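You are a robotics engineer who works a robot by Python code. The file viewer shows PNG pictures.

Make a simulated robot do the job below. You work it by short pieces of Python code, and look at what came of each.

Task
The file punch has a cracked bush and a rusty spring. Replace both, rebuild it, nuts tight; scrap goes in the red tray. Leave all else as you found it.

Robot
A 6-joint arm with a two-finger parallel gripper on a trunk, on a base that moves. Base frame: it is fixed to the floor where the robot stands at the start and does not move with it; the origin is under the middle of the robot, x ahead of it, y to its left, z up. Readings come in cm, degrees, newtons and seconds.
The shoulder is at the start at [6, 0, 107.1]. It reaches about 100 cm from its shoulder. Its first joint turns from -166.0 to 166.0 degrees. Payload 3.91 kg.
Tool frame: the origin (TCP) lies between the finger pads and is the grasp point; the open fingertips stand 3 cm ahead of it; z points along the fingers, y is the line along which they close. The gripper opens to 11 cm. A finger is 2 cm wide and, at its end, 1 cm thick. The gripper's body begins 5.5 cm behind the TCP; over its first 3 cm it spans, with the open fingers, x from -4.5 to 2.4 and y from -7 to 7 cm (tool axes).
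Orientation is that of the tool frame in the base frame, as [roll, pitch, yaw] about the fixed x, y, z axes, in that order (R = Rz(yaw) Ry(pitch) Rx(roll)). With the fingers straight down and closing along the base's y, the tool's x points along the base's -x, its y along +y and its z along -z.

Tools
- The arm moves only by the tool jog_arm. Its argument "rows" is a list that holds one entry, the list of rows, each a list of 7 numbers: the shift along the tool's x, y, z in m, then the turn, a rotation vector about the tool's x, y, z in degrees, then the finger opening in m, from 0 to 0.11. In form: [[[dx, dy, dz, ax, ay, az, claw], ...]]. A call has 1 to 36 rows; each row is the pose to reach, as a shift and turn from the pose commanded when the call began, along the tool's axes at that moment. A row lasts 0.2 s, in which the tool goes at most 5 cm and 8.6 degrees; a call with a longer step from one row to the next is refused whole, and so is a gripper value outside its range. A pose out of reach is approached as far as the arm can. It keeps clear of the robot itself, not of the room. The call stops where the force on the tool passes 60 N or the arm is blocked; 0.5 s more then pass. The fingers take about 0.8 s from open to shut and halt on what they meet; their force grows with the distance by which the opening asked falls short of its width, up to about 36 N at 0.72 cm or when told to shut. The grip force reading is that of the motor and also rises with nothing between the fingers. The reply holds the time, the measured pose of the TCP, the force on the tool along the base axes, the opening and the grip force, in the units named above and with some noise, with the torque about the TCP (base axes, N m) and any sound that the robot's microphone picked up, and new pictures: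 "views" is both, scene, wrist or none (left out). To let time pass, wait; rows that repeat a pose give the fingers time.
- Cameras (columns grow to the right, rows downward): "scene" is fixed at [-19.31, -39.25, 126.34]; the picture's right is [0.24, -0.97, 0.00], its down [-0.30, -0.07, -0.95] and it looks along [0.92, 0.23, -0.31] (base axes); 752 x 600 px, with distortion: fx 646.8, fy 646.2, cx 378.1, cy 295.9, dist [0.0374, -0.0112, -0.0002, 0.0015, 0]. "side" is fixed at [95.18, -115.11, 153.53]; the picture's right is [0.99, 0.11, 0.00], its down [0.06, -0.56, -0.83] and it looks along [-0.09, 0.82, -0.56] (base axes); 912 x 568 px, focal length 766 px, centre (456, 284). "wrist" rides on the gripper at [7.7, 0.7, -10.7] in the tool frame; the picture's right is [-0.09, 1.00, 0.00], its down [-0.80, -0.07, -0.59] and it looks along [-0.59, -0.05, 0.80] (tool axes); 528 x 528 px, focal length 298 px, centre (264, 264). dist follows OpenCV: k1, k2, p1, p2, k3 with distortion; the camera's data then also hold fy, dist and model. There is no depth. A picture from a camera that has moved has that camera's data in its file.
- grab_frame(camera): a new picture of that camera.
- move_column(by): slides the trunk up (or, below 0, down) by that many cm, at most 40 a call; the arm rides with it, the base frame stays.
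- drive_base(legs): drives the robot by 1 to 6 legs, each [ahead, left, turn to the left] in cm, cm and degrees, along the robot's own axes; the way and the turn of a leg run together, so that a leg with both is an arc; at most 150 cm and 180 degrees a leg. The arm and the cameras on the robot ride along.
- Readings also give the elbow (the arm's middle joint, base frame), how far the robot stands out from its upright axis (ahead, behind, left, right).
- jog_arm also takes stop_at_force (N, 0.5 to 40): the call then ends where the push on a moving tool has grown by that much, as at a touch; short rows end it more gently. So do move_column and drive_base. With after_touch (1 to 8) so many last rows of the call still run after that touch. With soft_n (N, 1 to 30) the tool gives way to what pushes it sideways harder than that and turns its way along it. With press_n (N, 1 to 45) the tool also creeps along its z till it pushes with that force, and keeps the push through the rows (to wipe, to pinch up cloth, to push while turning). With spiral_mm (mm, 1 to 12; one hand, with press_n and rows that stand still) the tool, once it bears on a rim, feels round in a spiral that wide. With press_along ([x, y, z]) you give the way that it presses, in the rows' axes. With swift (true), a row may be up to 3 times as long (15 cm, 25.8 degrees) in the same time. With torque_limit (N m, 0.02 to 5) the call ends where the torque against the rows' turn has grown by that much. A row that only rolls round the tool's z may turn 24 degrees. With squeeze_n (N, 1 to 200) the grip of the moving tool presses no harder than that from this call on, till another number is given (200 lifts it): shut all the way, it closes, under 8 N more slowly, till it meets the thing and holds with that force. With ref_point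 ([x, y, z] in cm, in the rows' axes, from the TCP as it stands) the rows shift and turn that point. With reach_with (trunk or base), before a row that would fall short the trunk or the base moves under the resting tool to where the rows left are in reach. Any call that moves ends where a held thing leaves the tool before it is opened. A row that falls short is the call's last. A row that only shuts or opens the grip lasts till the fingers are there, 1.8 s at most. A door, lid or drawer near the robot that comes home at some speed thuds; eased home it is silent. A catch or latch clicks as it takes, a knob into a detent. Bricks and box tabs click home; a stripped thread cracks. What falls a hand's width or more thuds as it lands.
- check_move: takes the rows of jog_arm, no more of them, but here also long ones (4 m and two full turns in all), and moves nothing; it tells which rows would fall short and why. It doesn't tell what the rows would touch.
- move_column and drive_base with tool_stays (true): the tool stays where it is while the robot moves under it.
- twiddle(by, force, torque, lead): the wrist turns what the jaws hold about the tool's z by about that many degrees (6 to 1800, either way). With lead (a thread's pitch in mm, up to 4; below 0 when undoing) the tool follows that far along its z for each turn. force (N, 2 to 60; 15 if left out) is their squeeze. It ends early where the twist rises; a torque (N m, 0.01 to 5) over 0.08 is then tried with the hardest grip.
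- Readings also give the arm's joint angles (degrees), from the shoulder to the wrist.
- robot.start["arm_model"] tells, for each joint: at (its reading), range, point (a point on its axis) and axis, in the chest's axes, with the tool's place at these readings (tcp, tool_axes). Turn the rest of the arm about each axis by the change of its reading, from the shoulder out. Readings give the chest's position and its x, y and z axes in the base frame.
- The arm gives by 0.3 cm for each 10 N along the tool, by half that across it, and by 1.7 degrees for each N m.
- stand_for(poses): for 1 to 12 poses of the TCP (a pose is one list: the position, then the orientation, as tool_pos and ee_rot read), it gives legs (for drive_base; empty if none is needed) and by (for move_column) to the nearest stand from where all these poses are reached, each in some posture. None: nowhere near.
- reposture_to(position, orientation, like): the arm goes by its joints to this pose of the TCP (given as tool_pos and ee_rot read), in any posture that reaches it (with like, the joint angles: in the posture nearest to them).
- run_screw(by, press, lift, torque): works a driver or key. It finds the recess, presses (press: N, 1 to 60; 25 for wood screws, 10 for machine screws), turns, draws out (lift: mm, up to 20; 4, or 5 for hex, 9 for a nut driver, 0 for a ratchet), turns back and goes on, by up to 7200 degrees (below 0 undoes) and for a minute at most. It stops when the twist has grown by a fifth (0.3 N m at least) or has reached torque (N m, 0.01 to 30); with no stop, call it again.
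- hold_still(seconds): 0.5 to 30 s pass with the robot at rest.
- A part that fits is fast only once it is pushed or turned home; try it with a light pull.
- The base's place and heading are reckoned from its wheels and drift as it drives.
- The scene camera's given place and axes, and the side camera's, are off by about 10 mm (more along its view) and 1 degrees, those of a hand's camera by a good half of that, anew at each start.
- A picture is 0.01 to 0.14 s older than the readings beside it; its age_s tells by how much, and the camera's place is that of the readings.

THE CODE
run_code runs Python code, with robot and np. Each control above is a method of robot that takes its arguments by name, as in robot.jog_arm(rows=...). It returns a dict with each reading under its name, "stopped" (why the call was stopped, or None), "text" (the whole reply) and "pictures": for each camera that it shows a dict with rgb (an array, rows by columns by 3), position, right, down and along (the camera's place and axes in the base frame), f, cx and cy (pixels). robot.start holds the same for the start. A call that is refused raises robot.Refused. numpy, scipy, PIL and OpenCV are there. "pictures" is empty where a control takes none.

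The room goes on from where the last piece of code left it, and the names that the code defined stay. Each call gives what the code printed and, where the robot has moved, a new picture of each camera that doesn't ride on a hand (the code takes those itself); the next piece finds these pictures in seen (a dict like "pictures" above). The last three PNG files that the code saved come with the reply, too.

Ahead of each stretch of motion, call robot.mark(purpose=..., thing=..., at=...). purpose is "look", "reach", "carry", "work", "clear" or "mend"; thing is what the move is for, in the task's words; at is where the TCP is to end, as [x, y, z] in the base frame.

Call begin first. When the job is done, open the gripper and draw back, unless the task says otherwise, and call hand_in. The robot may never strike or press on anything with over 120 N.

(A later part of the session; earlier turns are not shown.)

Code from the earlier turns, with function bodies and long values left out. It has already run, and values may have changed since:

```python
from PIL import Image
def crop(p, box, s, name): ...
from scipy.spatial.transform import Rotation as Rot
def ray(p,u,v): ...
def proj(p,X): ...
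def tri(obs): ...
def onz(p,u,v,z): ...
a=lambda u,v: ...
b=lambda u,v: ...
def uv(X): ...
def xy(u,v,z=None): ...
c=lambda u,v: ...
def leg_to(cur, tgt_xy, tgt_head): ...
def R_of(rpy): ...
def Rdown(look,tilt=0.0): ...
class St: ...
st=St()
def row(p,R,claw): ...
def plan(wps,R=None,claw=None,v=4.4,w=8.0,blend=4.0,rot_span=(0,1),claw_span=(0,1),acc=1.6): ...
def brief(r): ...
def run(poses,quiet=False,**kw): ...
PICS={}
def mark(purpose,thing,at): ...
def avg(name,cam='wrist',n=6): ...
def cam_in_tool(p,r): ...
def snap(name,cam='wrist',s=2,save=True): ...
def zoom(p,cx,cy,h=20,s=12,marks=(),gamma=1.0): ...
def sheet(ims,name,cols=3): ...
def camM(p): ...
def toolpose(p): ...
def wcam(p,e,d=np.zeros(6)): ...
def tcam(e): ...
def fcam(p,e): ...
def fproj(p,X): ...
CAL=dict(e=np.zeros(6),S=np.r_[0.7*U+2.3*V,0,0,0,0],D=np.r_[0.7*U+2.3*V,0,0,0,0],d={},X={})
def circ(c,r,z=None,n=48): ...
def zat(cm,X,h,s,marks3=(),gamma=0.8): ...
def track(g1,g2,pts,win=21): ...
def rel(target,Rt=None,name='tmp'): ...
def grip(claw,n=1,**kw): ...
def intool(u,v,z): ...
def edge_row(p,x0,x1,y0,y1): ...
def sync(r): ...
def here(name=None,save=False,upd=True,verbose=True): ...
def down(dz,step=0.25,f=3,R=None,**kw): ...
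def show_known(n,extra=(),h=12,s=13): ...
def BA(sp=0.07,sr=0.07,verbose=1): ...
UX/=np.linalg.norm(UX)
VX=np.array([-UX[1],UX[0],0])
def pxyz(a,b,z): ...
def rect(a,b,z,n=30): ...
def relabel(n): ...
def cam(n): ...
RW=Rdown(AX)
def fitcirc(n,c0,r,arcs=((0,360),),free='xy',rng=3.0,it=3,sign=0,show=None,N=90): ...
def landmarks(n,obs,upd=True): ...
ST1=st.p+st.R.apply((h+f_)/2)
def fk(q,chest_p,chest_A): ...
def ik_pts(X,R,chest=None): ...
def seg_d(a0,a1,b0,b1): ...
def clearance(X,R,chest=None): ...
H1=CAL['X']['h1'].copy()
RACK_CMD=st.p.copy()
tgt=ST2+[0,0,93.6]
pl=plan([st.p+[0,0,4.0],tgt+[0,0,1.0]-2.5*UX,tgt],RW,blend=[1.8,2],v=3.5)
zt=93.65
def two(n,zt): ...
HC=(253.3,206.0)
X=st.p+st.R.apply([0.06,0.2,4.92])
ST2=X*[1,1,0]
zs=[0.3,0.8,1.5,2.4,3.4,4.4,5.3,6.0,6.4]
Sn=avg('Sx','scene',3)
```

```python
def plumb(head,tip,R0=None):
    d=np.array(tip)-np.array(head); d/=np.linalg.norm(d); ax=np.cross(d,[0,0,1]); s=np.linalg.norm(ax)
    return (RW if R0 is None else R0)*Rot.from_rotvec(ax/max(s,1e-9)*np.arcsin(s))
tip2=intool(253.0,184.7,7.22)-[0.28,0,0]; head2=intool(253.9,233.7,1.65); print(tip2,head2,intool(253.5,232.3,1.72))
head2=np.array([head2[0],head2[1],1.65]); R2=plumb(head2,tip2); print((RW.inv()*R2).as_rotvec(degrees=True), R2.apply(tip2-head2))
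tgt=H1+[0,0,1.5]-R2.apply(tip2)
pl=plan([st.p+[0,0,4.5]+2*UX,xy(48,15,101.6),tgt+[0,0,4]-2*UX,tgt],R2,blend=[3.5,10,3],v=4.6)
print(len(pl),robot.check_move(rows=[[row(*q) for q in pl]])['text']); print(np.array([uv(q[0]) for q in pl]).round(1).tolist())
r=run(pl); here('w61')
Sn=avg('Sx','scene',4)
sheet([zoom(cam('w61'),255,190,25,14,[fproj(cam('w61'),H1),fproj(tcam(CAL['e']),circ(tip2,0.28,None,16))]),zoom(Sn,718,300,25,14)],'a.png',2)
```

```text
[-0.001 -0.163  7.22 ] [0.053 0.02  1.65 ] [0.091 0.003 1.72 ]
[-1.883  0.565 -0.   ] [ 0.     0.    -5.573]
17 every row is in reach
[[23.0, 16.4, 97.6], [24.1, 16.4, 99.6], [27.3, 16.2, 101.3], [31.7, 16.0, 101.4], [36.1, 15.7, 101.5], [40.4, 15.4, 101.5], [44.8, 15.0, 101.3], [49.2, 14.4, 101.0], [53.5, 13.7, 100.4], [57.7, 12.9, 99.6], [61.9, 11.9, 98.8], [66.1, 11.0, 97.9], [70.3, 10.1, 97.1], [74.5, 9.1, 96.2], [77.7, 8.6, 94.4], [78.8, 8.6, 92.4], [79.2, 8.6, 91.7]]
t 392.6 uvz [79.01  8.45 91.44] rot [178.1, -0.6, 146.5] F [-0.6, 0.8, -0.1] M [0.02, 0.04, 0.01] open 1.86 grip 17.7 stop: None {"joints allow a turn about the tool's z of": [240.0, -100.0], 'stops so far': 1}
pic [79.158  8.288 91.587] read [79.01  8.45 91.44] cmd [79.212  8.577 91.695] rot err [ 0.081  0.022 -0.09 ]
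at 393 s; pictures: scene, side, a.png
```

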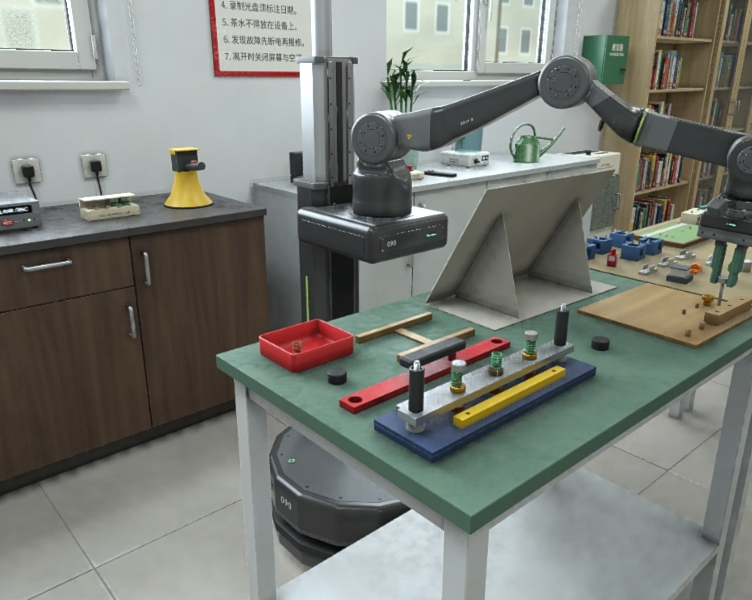

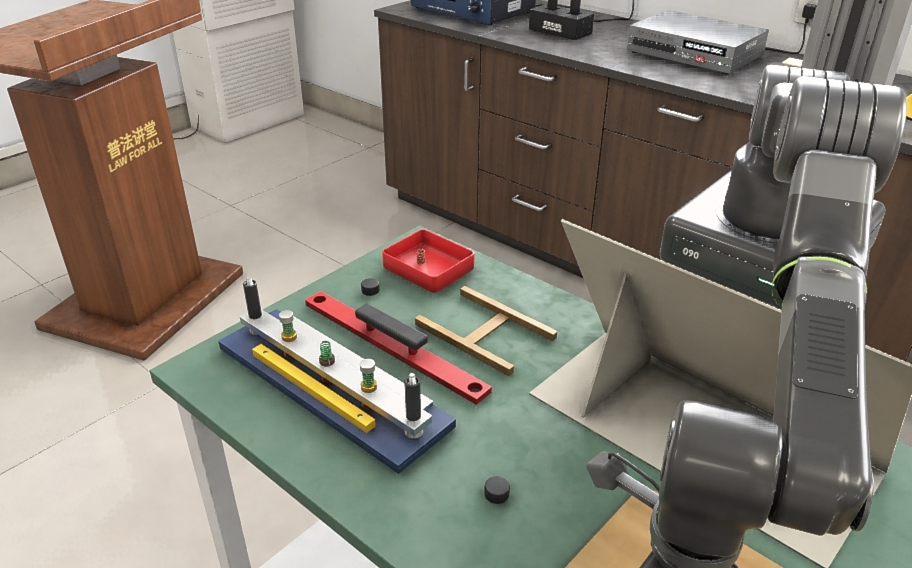

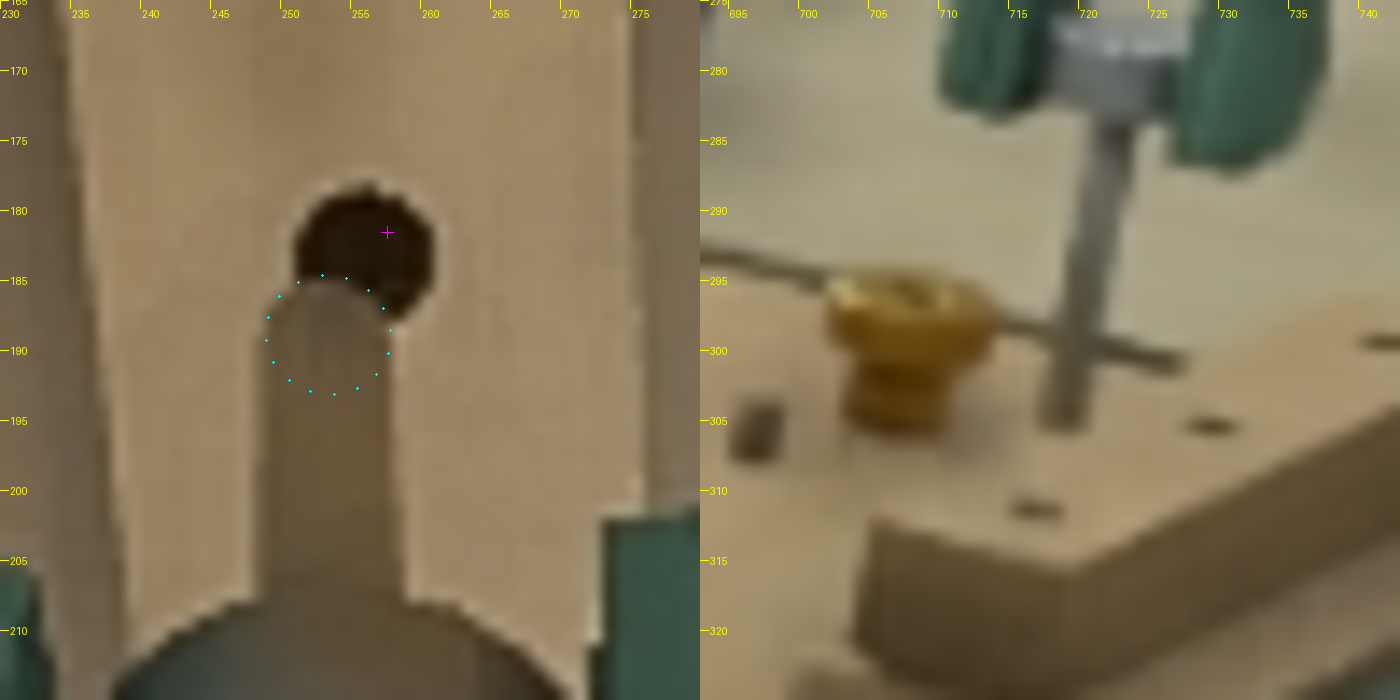

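```python
hc,hr,_=fitcirc('w61',intool(256,183.3,8.48),0.34,arcs=((-60,120),),free='xy',rng=1.5,sign=1); print(hc)
d=st.R.apply(hc-tip2); print(uv(st.p+d)-uv(st.p)); d[2]=0; p0=st.p+d
zs=[0.3,0.7,1.0,1.25,1.5,1.8,2.15,2.5,2.8,3.05,3.3,3.5,3.7,3.9]
r=run([(p0-[0,0,z],R2,0.0) for z in zs],stop_at_force=2.5); here('w62')
Sn=avg('Sx','scene',4)
sheet([zoom(cam('w62'),255,215,35,10),zoom(Sn,718,300,25,14)],'a.png',2)
```

```text
[-0.16  -0.044  8.48 ]
[ 0.143  0.164 -1.257]
t 396.0 uvz [79.181  8.519 88.09 ] rot [178.1, -0.6, 146.5] F [0.0, 0.9, 0.0] M [0.03, 0.02, -0.02] open 1.86 grip 17.9 stop: stopped in row 14: the force on the tool changed by as much as was asked; the commanded pose now lies on the row's line, as far along as the tool got {"joints allow a turn about the tool's z of": [240.0, -100.0], 'stops so far': 1, 'stopped in row 14': "the force on the tool changed by as much as was asked; the commanded pose now lies on the row's line, as far along as the tool got"}
pic [79.391  8.51  88.14 ] read [79.181  8.519 88.09 ] cmd [79.181  8.519 88.09 ] rot err [ 0.12   0.11  -0.145]
at 396 s; pictures: scene, side, a.png
```

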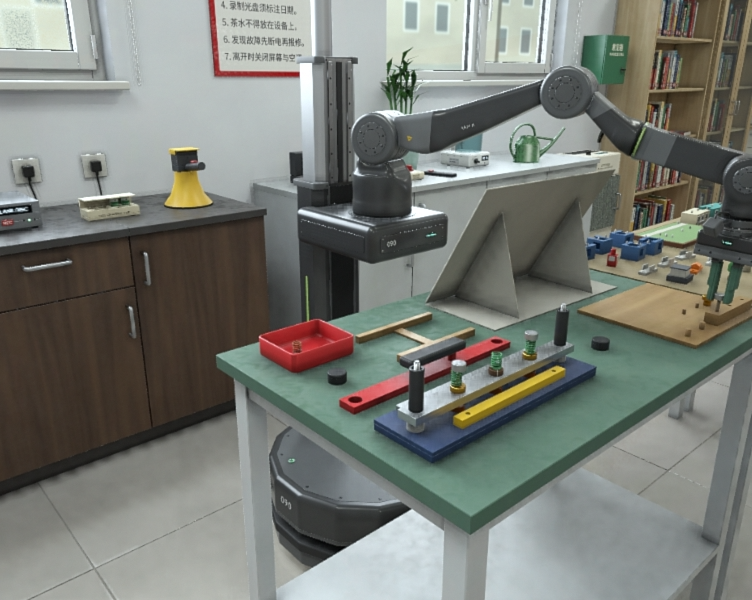

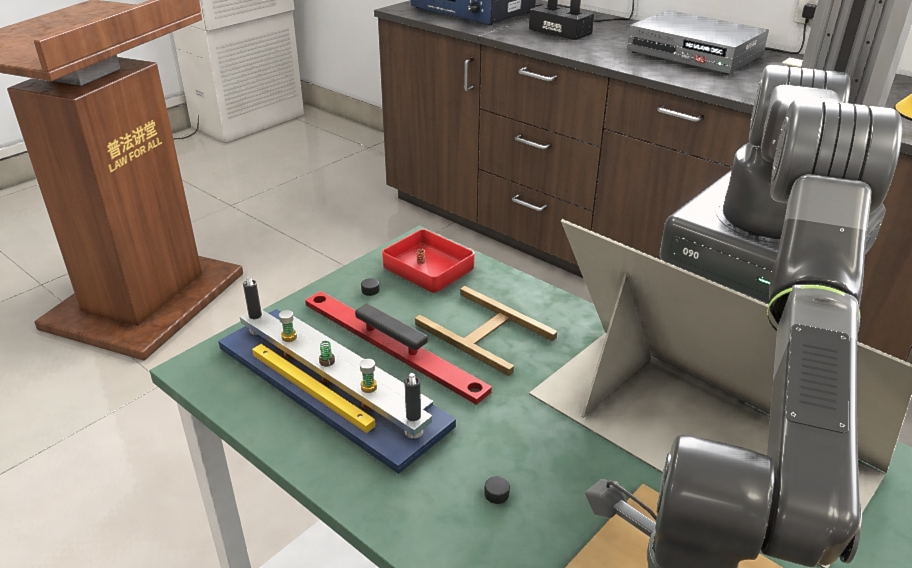

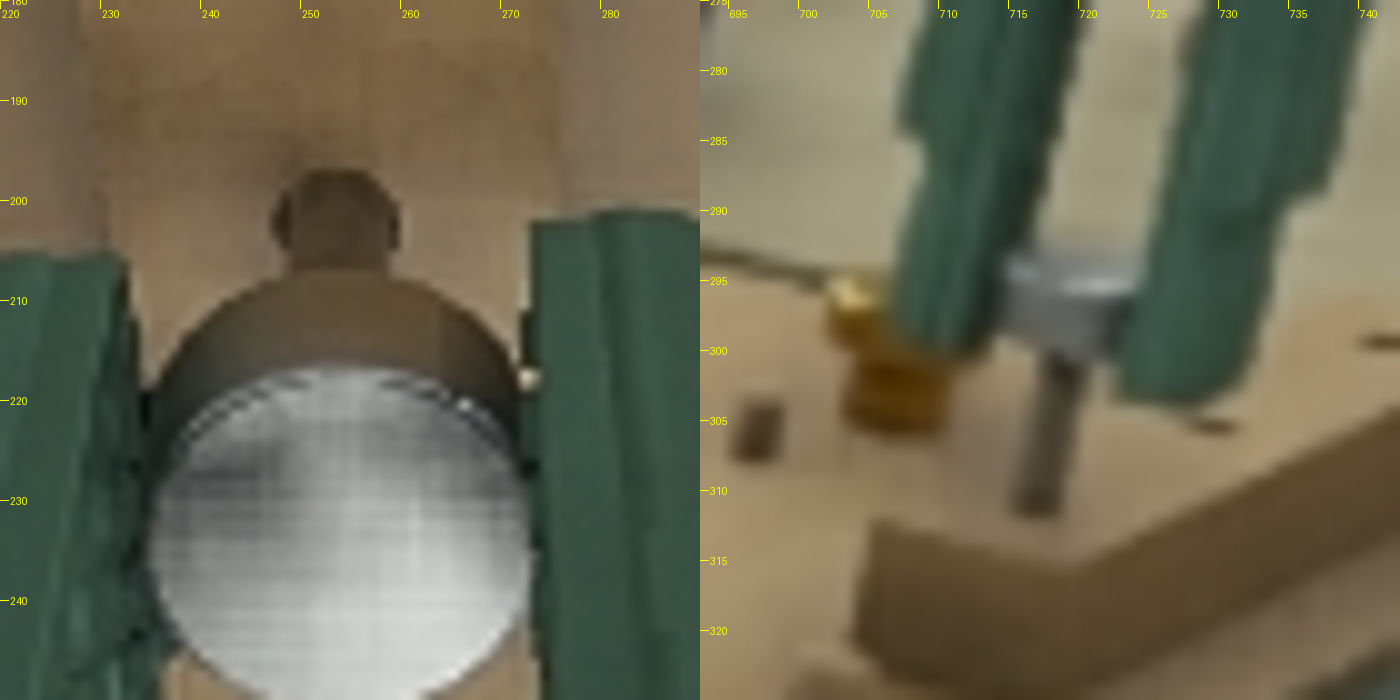

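```python
RACK2=st.p.copy()
mark('clear','pin over the cracked bush',st.p+[0,0,4])
r=grip(3.2); here('w63')
mark('reach','good spring on the cracked bush',ST2+[0,0,89.0])
tgt=ST2+[0,0,93.0]
pl=plan([st.p+[0,0,5.5],xy(48,15,98),xy(34,16,97.6),tgt+[0,0,2.8]+2*UX,tgt],RW,blend=[3.5,10,5,2],v=4.6,rot_span=(0.1,0.9))
print(len(pl),robot.check_move(rows=[[row(*q) for q in pl]])['text']); print(np.array([uv(q[0]) for q in pl]).round(1).tolist())
r=run(pl); here('w64')
sheet([zoom(cam('w63'),255,220,35,10),zoom(cam('w64'),255,195,35,10)],'a.png',2)
```

```text
t 396.5 uvz [79.119  8.537 88.07 ] rot [178.0, -0.7, 146.6] F [-0.3, -0.9, -0.2] M [0.02, 0.0, 0.01] open 3.29 grip 0.1 stop: None {'mean force': [0.11, 0.11, 0.46], "joints allow a turn about the tool's z of": [240.0, -100.0], 'stops so far': 1}
pic [79.333  8.538 88.122] read [79.119  8.537 88.07 ] cmd [79.233  8.516 88.102] rot err [ 0.144  0.064 -0.074]
17 every row is in reach
[[79.2, 8.5, 89.0], [79.1, 8.5, 91.3], [76.6, 9.1, 93.9], [72.3, 10.0, 94.6], [67.9, 10.9, 95.2], [63.6, 11.8, 95.8], [59.3, 12.7, 96.4], [54.9, 13.5, 97.0], [50.5, 14.3, 97.5], [46.1, 15.0, 97.8], [41.7, 15.4, 97.8], [37.2, 15.8, 97.7], [32.8, 16.0, 97.3], [28.4, 16.2, 96.5], [24.7, 16.4, 95.4], [23.1, 16.3, 93.7], [22.6, 16.3, 93.0]]
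t 401.2 uvz [22.705 16.256 93.   ] rot [-179.9, 0.0, 146.6] F [0.4, -0.7, -0.1] M [0.0, -0.04, 0.0] open 3.29 grip 0.0 stop: None {"joints allow a turn about the tool's z of": [280.0, -50.0], 'stops so far': 1}
pic [22.809 16.217 93.211] read [22.705 16.256 93.   ] cmd [22.635 16.338 93.   ] rot err [ 0.023 -0.032 -0.083]
at 401 s; pictures: scene, side, a.png
```

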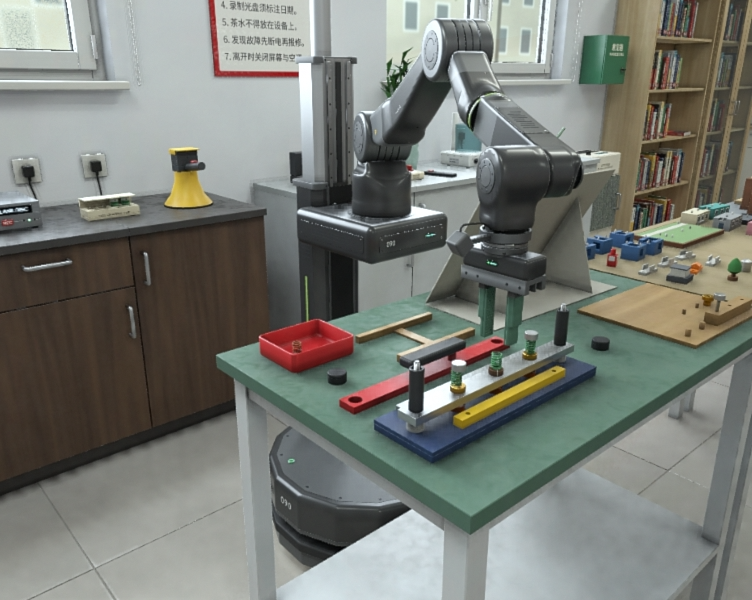

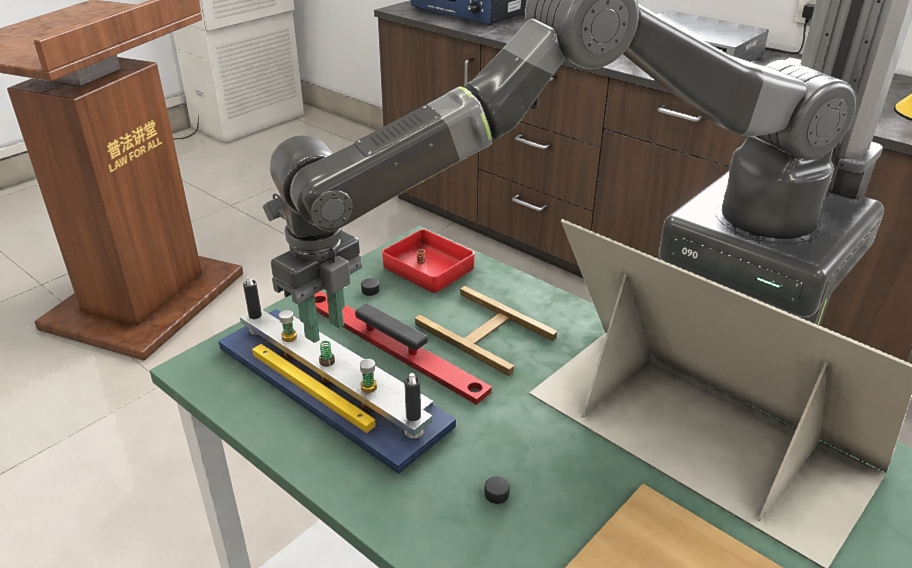

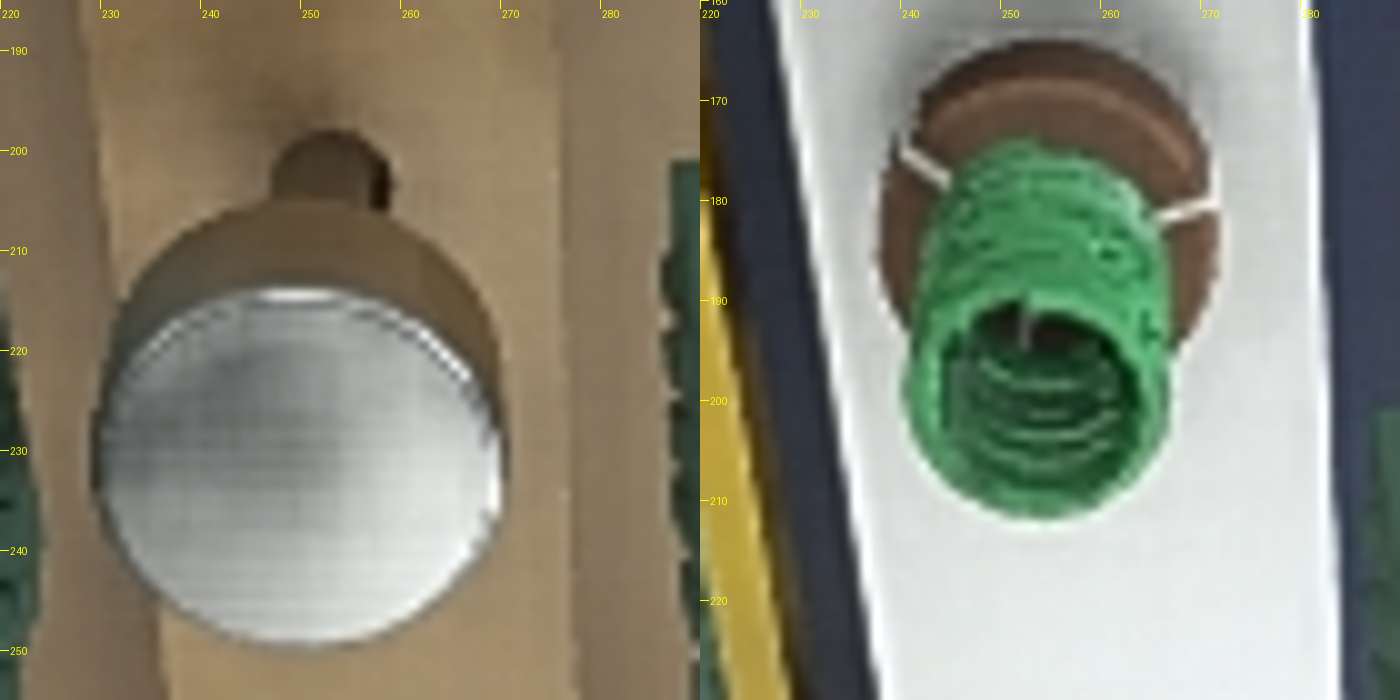

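```python
o=intool(253.7,199.9,5.38); X=st.p+st.R.apply(o); print(o,uv(X))
r=run(plan([X+[0,0,1.3]],RW,v=1.8)); here('w65')
r=grip(0.0,squeeze_n=8); here('w66')
SPK=xy(16,35.7,83.6)
mark('carry','good spring',SPK)
r=run(plan([st.p+[0,0,3.2]],RW,v=1.8)); here('w67')
sheet([zoom(cam('w66'),255,215,45,9,gamma=0.85),zoom(cam('w67'),255,210,45,9,gamma=0.85)],'a.png',2)
```

```text
[ 0.094 -0.088  5.38 ] [22.574 16.224 87.646]
t 402.4 uvz [22.519 16.261 88.82 ] rot [-179.9, 0.0, 146.6] F [-0.3, -0.1, -0.4] M [-0.02, 0.04, 0.03] open 3.29 grip 0.0 stop: None {"joints allow a turn about the tool's z of": [280.0, -50.0], 'stops so far': 1}
pic [22.667 16.209 88.963] read [22.519 16.261 88.82 ] cmd [22.574 16.224 88.946] rot err [-0.038  0.004 -0.022]
t 404.3 uvz [22.623 16.163 88.87 ] rot [-179.9, 0.0, 146.6] F [0.2, 0.3, -0.2] M [0.02, 0.02, 0.02] open 1.55 grip 9.6 stop: None {'mean force': [-0.24, 0.02, 0.03], "joints allow a turn about the tool's z of": [280.0, -50.0], 'stops so far': 1}
pic [22.71  16.247 88.978] read [22.623 16.163 88.87 ] cmd [22.578 16.226 88.935] rot err [-0.047 -0.037 -0.023]
t 405.1 uvz [22.66  16.322 92.03 ] rot [-179.9, 0.0, 146.6] F [-1.6, -0.3, -0.4] M [0.0, 0.02, 0.0] open 1.55 grip 10.2 stop: None {"joints allow a turn about the tool's z of": [280.0, -50.0], 'stops so far': 1}
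pic [22.821 16.172 92.159] read [22.66  16.322 92.03 ] cmd [22.595 16.222 92.133] rot err [-0.082  0.081 -0.02 ]
at 405 s; pictures: scene, side, a.png
```

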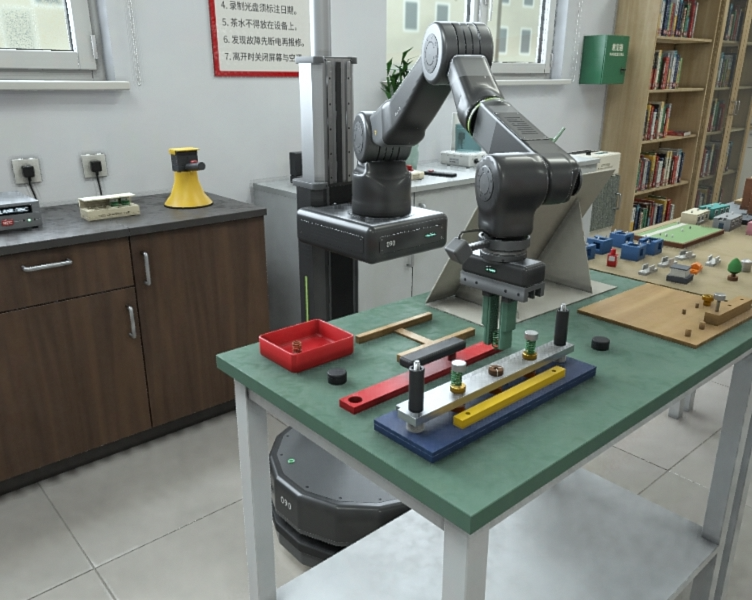

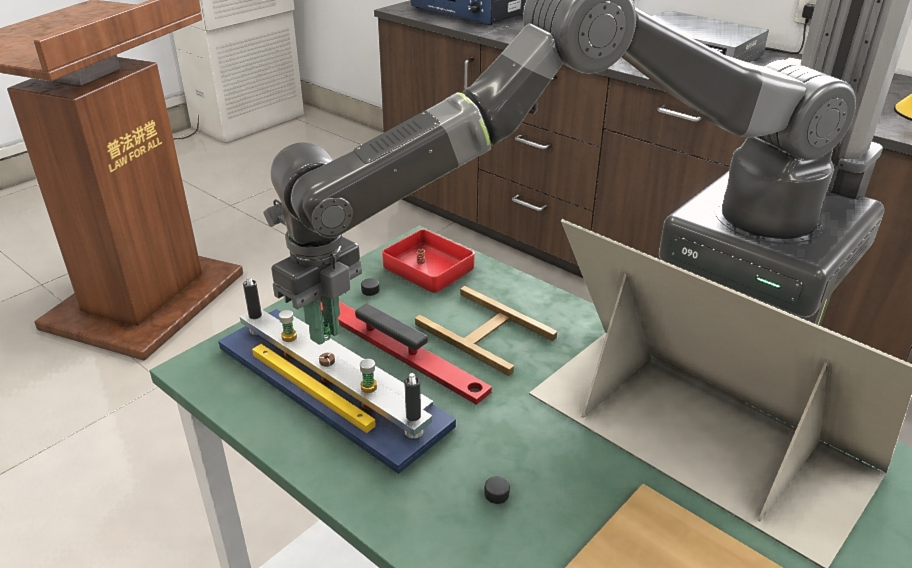

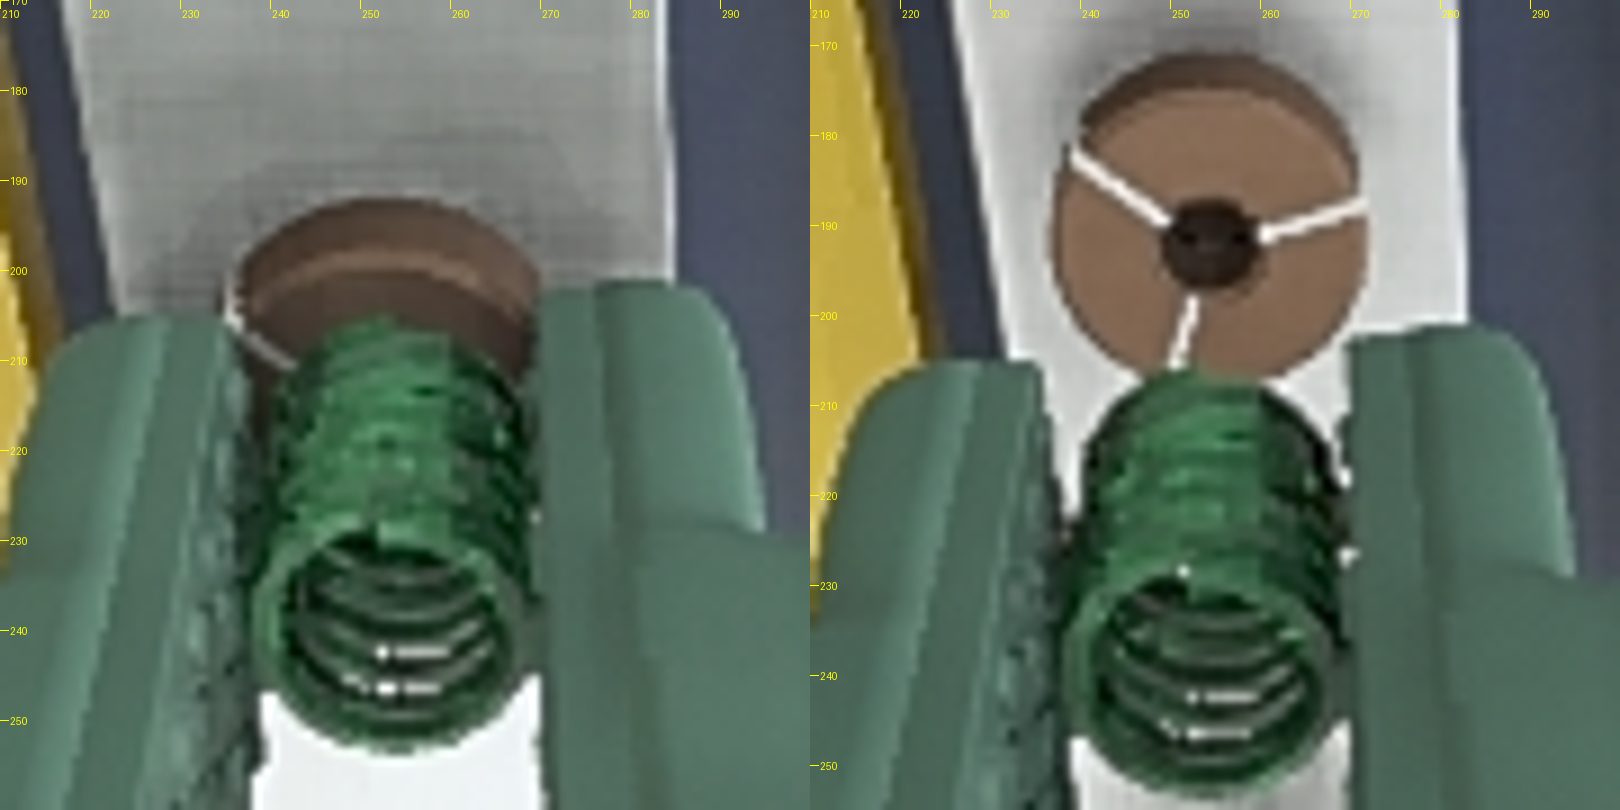

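```python
ob=intool(254.3,191.0,92.12-85.35); B2=st.p+st.R.apply(ob); print(ob,uv(B2))
pl=plan([xy(17,32.5,92.6),SPK+[0,0,4],SPK+[0,0,0.8]],RW,blend=[5,2],v=4.0)
print(np.array([uv(q[0]) for q in pl]).round(1).tolist())
r=run(pl); here('w68')
r=down(1.4,step=0.2,f=2.0); here('w69'); SPK=st.p.copy()
mark('clear','good spring',st.p+[0,0,6])
r=grip(3.2); here('w70')
sheet([zoom(cam('w69'),255,222,35,10),zoom(cam('w70'),255,222,35,10)],'a.png',2)
```

```text
[ 0.049 -0.093  6.77 ] [22.577 16.13  85.355]
[[22.4, 17.0, 92.1], [21.6, 19.3, 92.2], [20.4, 22.8, 92.3], [19.1, 26.5, 92.4], [17.8, 30.2, 92.3], [16.7, 33.6, 90.8], [16.1, 35.4, 87.6], [16.0, 35.7, 85.2], [16.0, 35.7, 84.4]]
t 407.4 uvz [15.82  35.849 84.22 ] rot [-179.9, 0.0, 146.6] F [0.5, -0.4, 0.2] M [0.0, 0.0, -0.01] open 1.55 grip 9.4 stop: None {"joints allow a turn about the tool's z of": [300.0, -40.0], 'stops so far': 1}
pic [15.995 35.82  84.363] read [15.82  35.849 84.22 ] cmd [16.  35.7 84.4] rot err [-0.037  0.095  0.009]
t 409.1 uvz [15.88  35.745 83.36 ] rot [-179.9, 0.0, 146.6] F [0.8, -0.4, 0.4] M [0.0, -0.04, -0.03] open 1.55 grip 9.8 stop: stopped in row 6: the force on the tool changed by as much as was asked; the commanded pose now lies on the row's line, as far along as the tool got {"joints allow a turn about the tool's z of": [300.0, -40.0], 'stops so far': 1, 'stopped in row 6': "the force on the tool changed by as much as was asked; the commanded pose now lies on the row's line, as far along as the tool got"}
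pic [16.046 35.806 83.381] read [15.88  35.745 83.36 ] cmd [15.88  35.745 83.36 ] rot err [ 0.072  0.039 -0.08 ]
t 409.6 uvz [15.959 35.824 83.3  ] rot [180.0, 0.1, 146.6] F [0.1, -0.4, 0.4] M [-0.04, 0.02, -0.01] open 3.25 grip 0.1 stop: None {'mean force': [0.17, 0.16, 0.36], "joints allow a turn about the tool's z of": [300.0, -40.0], 'stops so far': 1}
pic [16.003 35.808 83.341] read [15.959 35.824 83.3  ] cmd [15.921 35.76  83.365] rot err [-0.011 -0.037 -0.098]
at 410 s; pictures: scene, side, a.png
```

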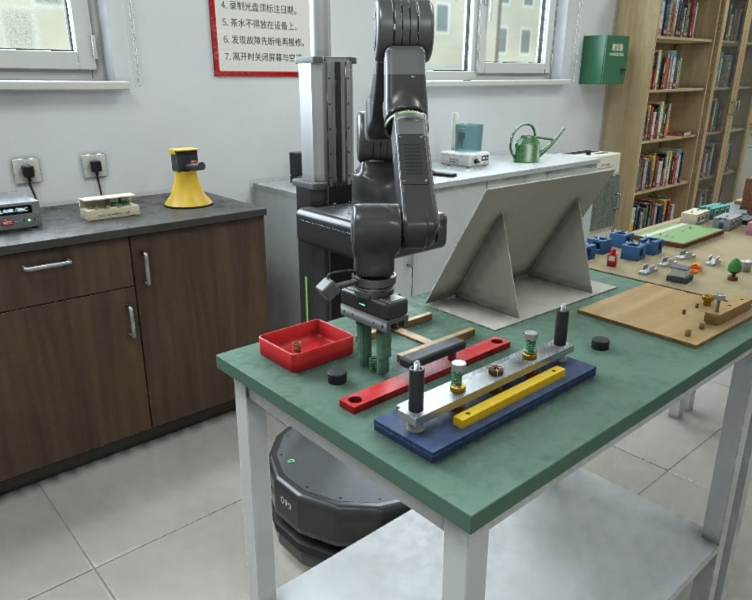

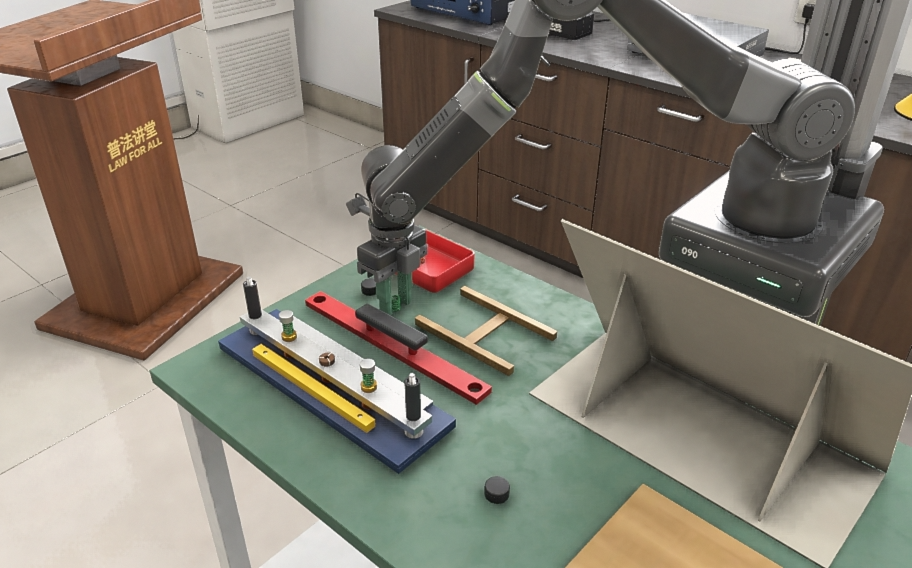

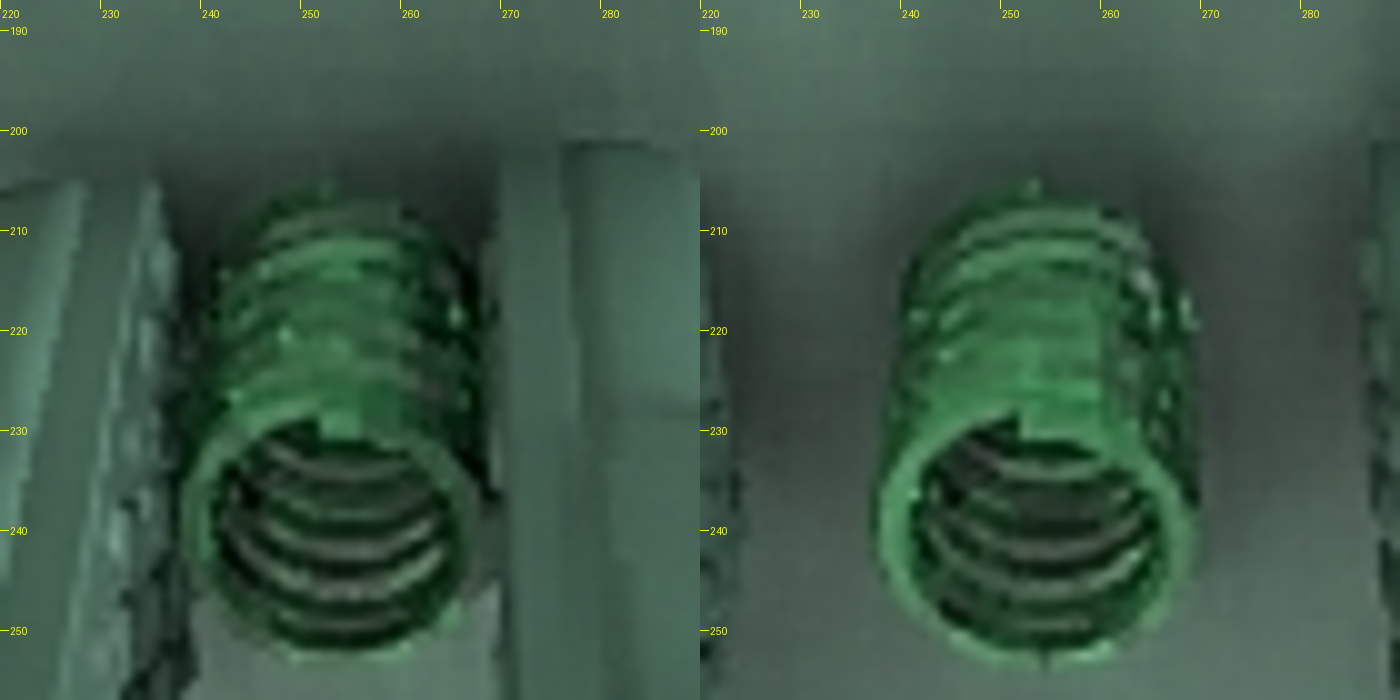

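```python
B2xy=(B2+ST2)/2*[1,1,0]
mark('reach','cracked bush',B2xy+[0,0,87.7])
tgt=B2xy+[0,0,90.3]
pl=plan([st.p+[0,0,8.5],tgt+[0,0,3.2]+1.0*VX,tgt],RW,blend=[3.5,2.6],v=4.2)
print(np.array([uv(q[0]) for q in pl]).round(1).tolist())
r=run(pl); here('w71')
sheet([zoom(cam('w71'),255,200,35,12,gamma=0.85)],'a.png',1)
zt=(st.last['tool_pos'][2]+toolpose(PICS['w71'])[0][2])/2
print(fitcirc('w71',[0,0,zt-85.33],1.06,arcs=((80,280),),free='xy',rng=3,sign=1),fitcirc('w71',[0,0,zt-84.55],1.06,arcs=((-70,70),),free='xy',rng=3,sign=1))
```

```text
[[15.9, 35.8, 84.2], [15.9, 35.8, 86.4], [16.0, 35.5, 90.1], [17.1, 32.5, 92.1], [18.5, 28.7, 92.5], [19.8, 24.9, 92.8], [21.2, 21.1, 93.2], [22.3, 17.7, 92.9], [22.6, 16.5, 91.1], [22.6, 16.2, 90.3]]
t 412.0 uvz [22.76 16.44 90.41] rot [180.0, 0.1, 146.6] F [-0.2, -0.9, 0.3] M [-0.02, -0.02, -0.02] open 3.25 grip 0.0 stop: None {"joints allow a turn about the tool's z of": [280.0, -50.0], 'stops so far': 1}
pic [22.794 16.298 90.581] read [22.76 16.44 90.41] cmd [22.606 16.234 90.3  ] rot err [-0.036 -0.075 -0.015]
(array([-0.011, -0.201,  5.165]), 1.06, 0.16645532688874237) (array([ 0.064, -0.198,  5.945]), 1.06, 0.09558372684034905)
at 412 s; pictures: scene, side, a.png
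```

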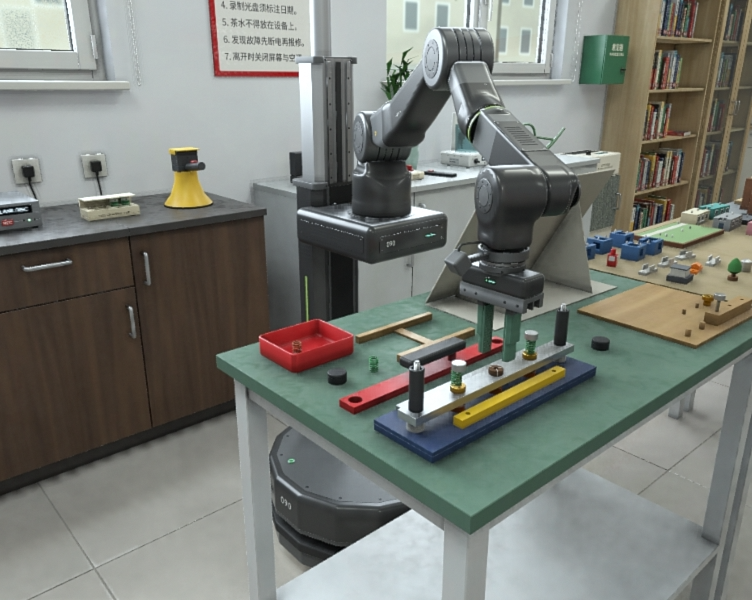

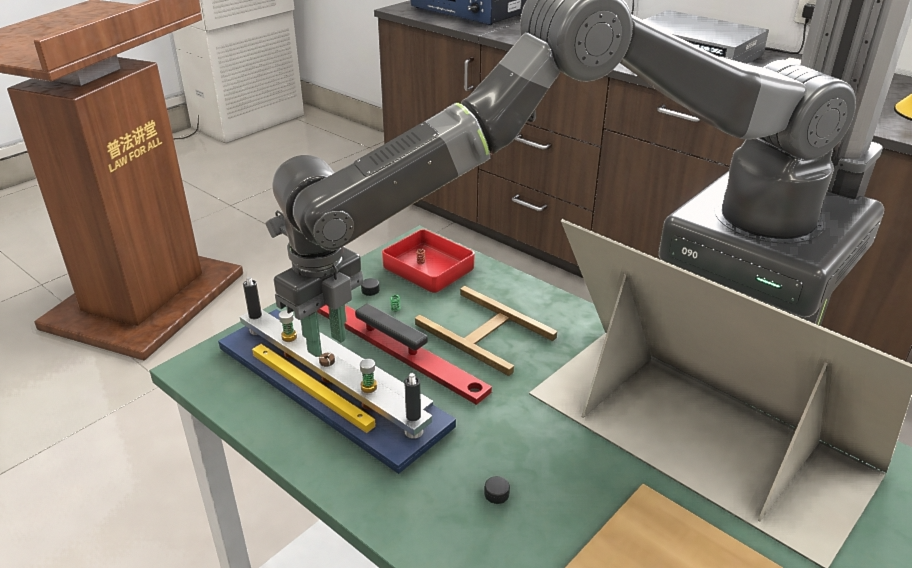

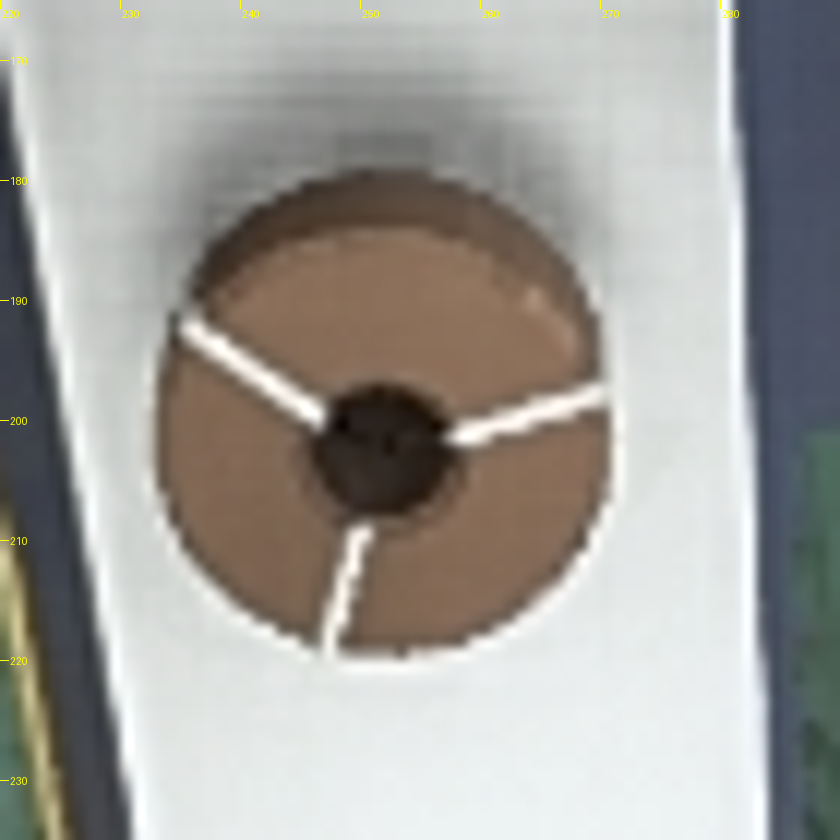

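```python
st.p=st.p+[0,0,zt-st.p[2]]
p0=st.p+st.R.apply([0.03,-0.2,0]); B2xy=p0*[1,1,0]; print(uv(p0))
zs=[0.5,1.1,1.7,2.2,2.55,2.78]
r=run([(p0-[0,0,z],RW,2.9) for z in zs],stop_at_force=2.5); here('w72')
r=grip(0.0,squeeze_n=30); here('w73')
Sn=avg('Sx','scene',3); Dn=avg('Dx','side',3)
sheet([zoom(cam('w72'),255,225,40,8,gamma=0.85),zoom(cam('w73'),255,225,40,8,gamma=0.85),zoom(Sn,496,365,25,13),zoom(Dn,326,352,25,13)],'a.png',2)
```

```text
[22.622 16.067 90.495]
t 414.2 uvz [22.567 16.015 87.74 ] rot [179.9, 0.1, 146.4] F [-0.1, -0.4, 0.7] M [0.03, 0.02, -0.03] open 2.91 grip 0.2 stop: stopped in row 6: the force on the tool changed by as much as was asked; the commanded pose now lies on the row's line, as far along as the tool got {"joints allow a turn about the tool's z of": [280.0, -50.0], 'stops so far': 1, 'stopped in row 6': "the force on the tool changed by as much as was asked; the commanded pose now lies on the row's line, as far along as the tool got"}
pic [22.649 16.055 87.768] read [22.567 16.015 87.74 ] cmd [22.567 16.015 87.74 ] rot err [ 0.009 -0.063  0.031]
t 415.3 uvz [22.447 16.102 87.58 ] rot [179.7, -0.1, 146.5] F [0.1, 2.6, 0.7] M [0.1, -0.08, -0.01] open 2.03 grip 28.1 stop: None {'mean force': [1.06, 1.35, 0.93], "joints allow a turn about the tool's z of": [280.0, -50.0], 'stops so far': 1}
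pic [22.712 16.103 87.726] read [22.447 16.102 87.58 ] cmd [22.588 16.025 87.747] rot err [ 0.102  0.006 -0.026]
at 415 s; pictures: scene, side, a.png
```

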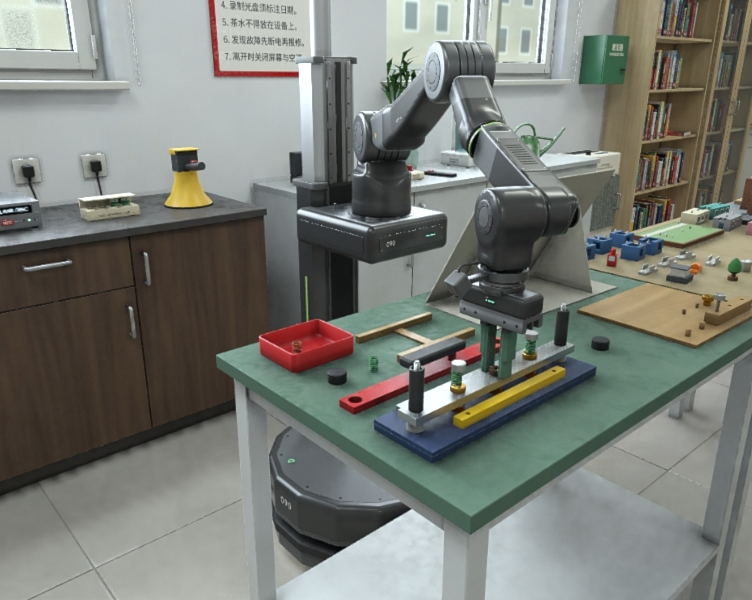

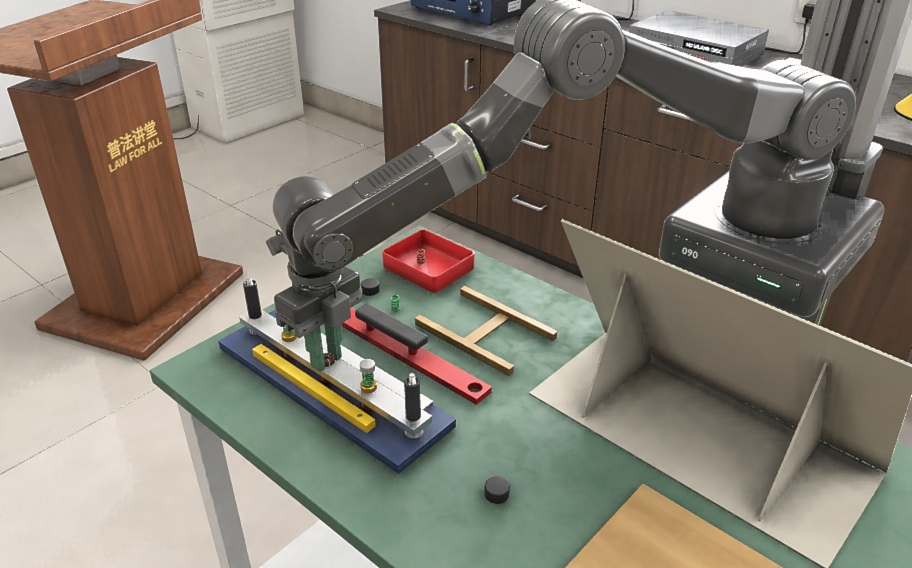

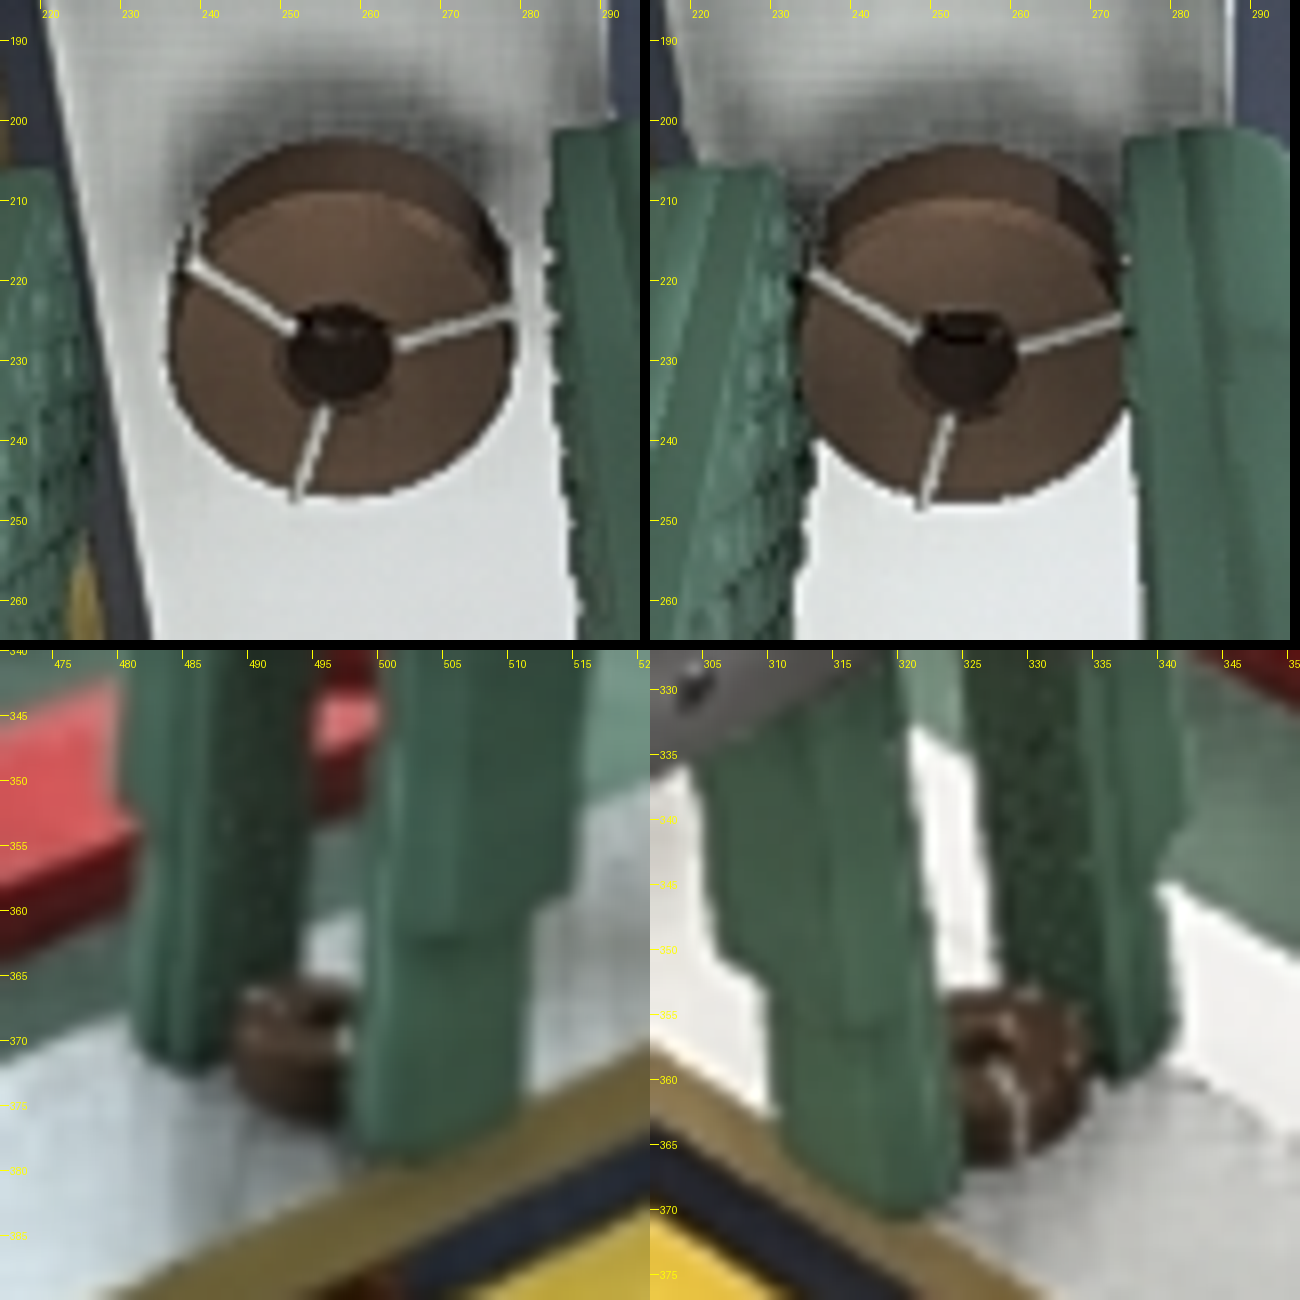

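```python
print(uv(st.p), st.claw, UX, VX)
print({k:v for k,v in st.last.items() if k not in ('pictures','text')})
```

```text
[22.585 16.051 87.716] 0.0 [ 0.834 -0.552  0.   ] [0.552 0.834 0.   ]
{'stopped': None, 'clock': 415.3, 'tool_pos': [69.12, -34.58, 87.58], 'ee_rot': [179.7, -0.1, 146.5], 'force': [0.1, 2.6, 0.7], 'mean force': [1.06, 1.35, 0.93], 'moment': [0.1, -0.08, -0.01], 'opening': 2.03, 'grip_force': 28.1, 'joint angles': [23.3, 77.3, 0.0, 34.8, -0.1, 68.0, -113.7], 'elbow': [99.45, -23.19, 126.54], "joints allow a turn about the tool's z of": [280.0, -50.0], 'trunk travel left (down, up)': [-53.7, 0.3], 'robot x, y, heading': [137.18, 3.96, -124.0], 'stands out': [77.8, 28.0, 28.0, 45.0], 'chest position': [136.77, 3.86, 112.07], 'chest axes': [[-0.5589, -0.8292, -0.0017], [0.8292, -0.5589, 0.0012], [-0.0019, -0.0007, 1.0]], 'stops so far': 1}
at 415 s; pictures: none, as the robot has not moved
```

```python
p=avg('Sx','scene',2); Image.fromarray(p['rgb']).save('a.png')
p=avg('Dx','side',2); Image.fromarray(p['rgb']).save('b.png')
p=PICS['w73']; Image.fromarray(p['rgb']).resize((1056,1056),Image.LANCZOS).save('c.png')
```

```text
at 415 s; pictures: a.png, b.png, c.png
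```

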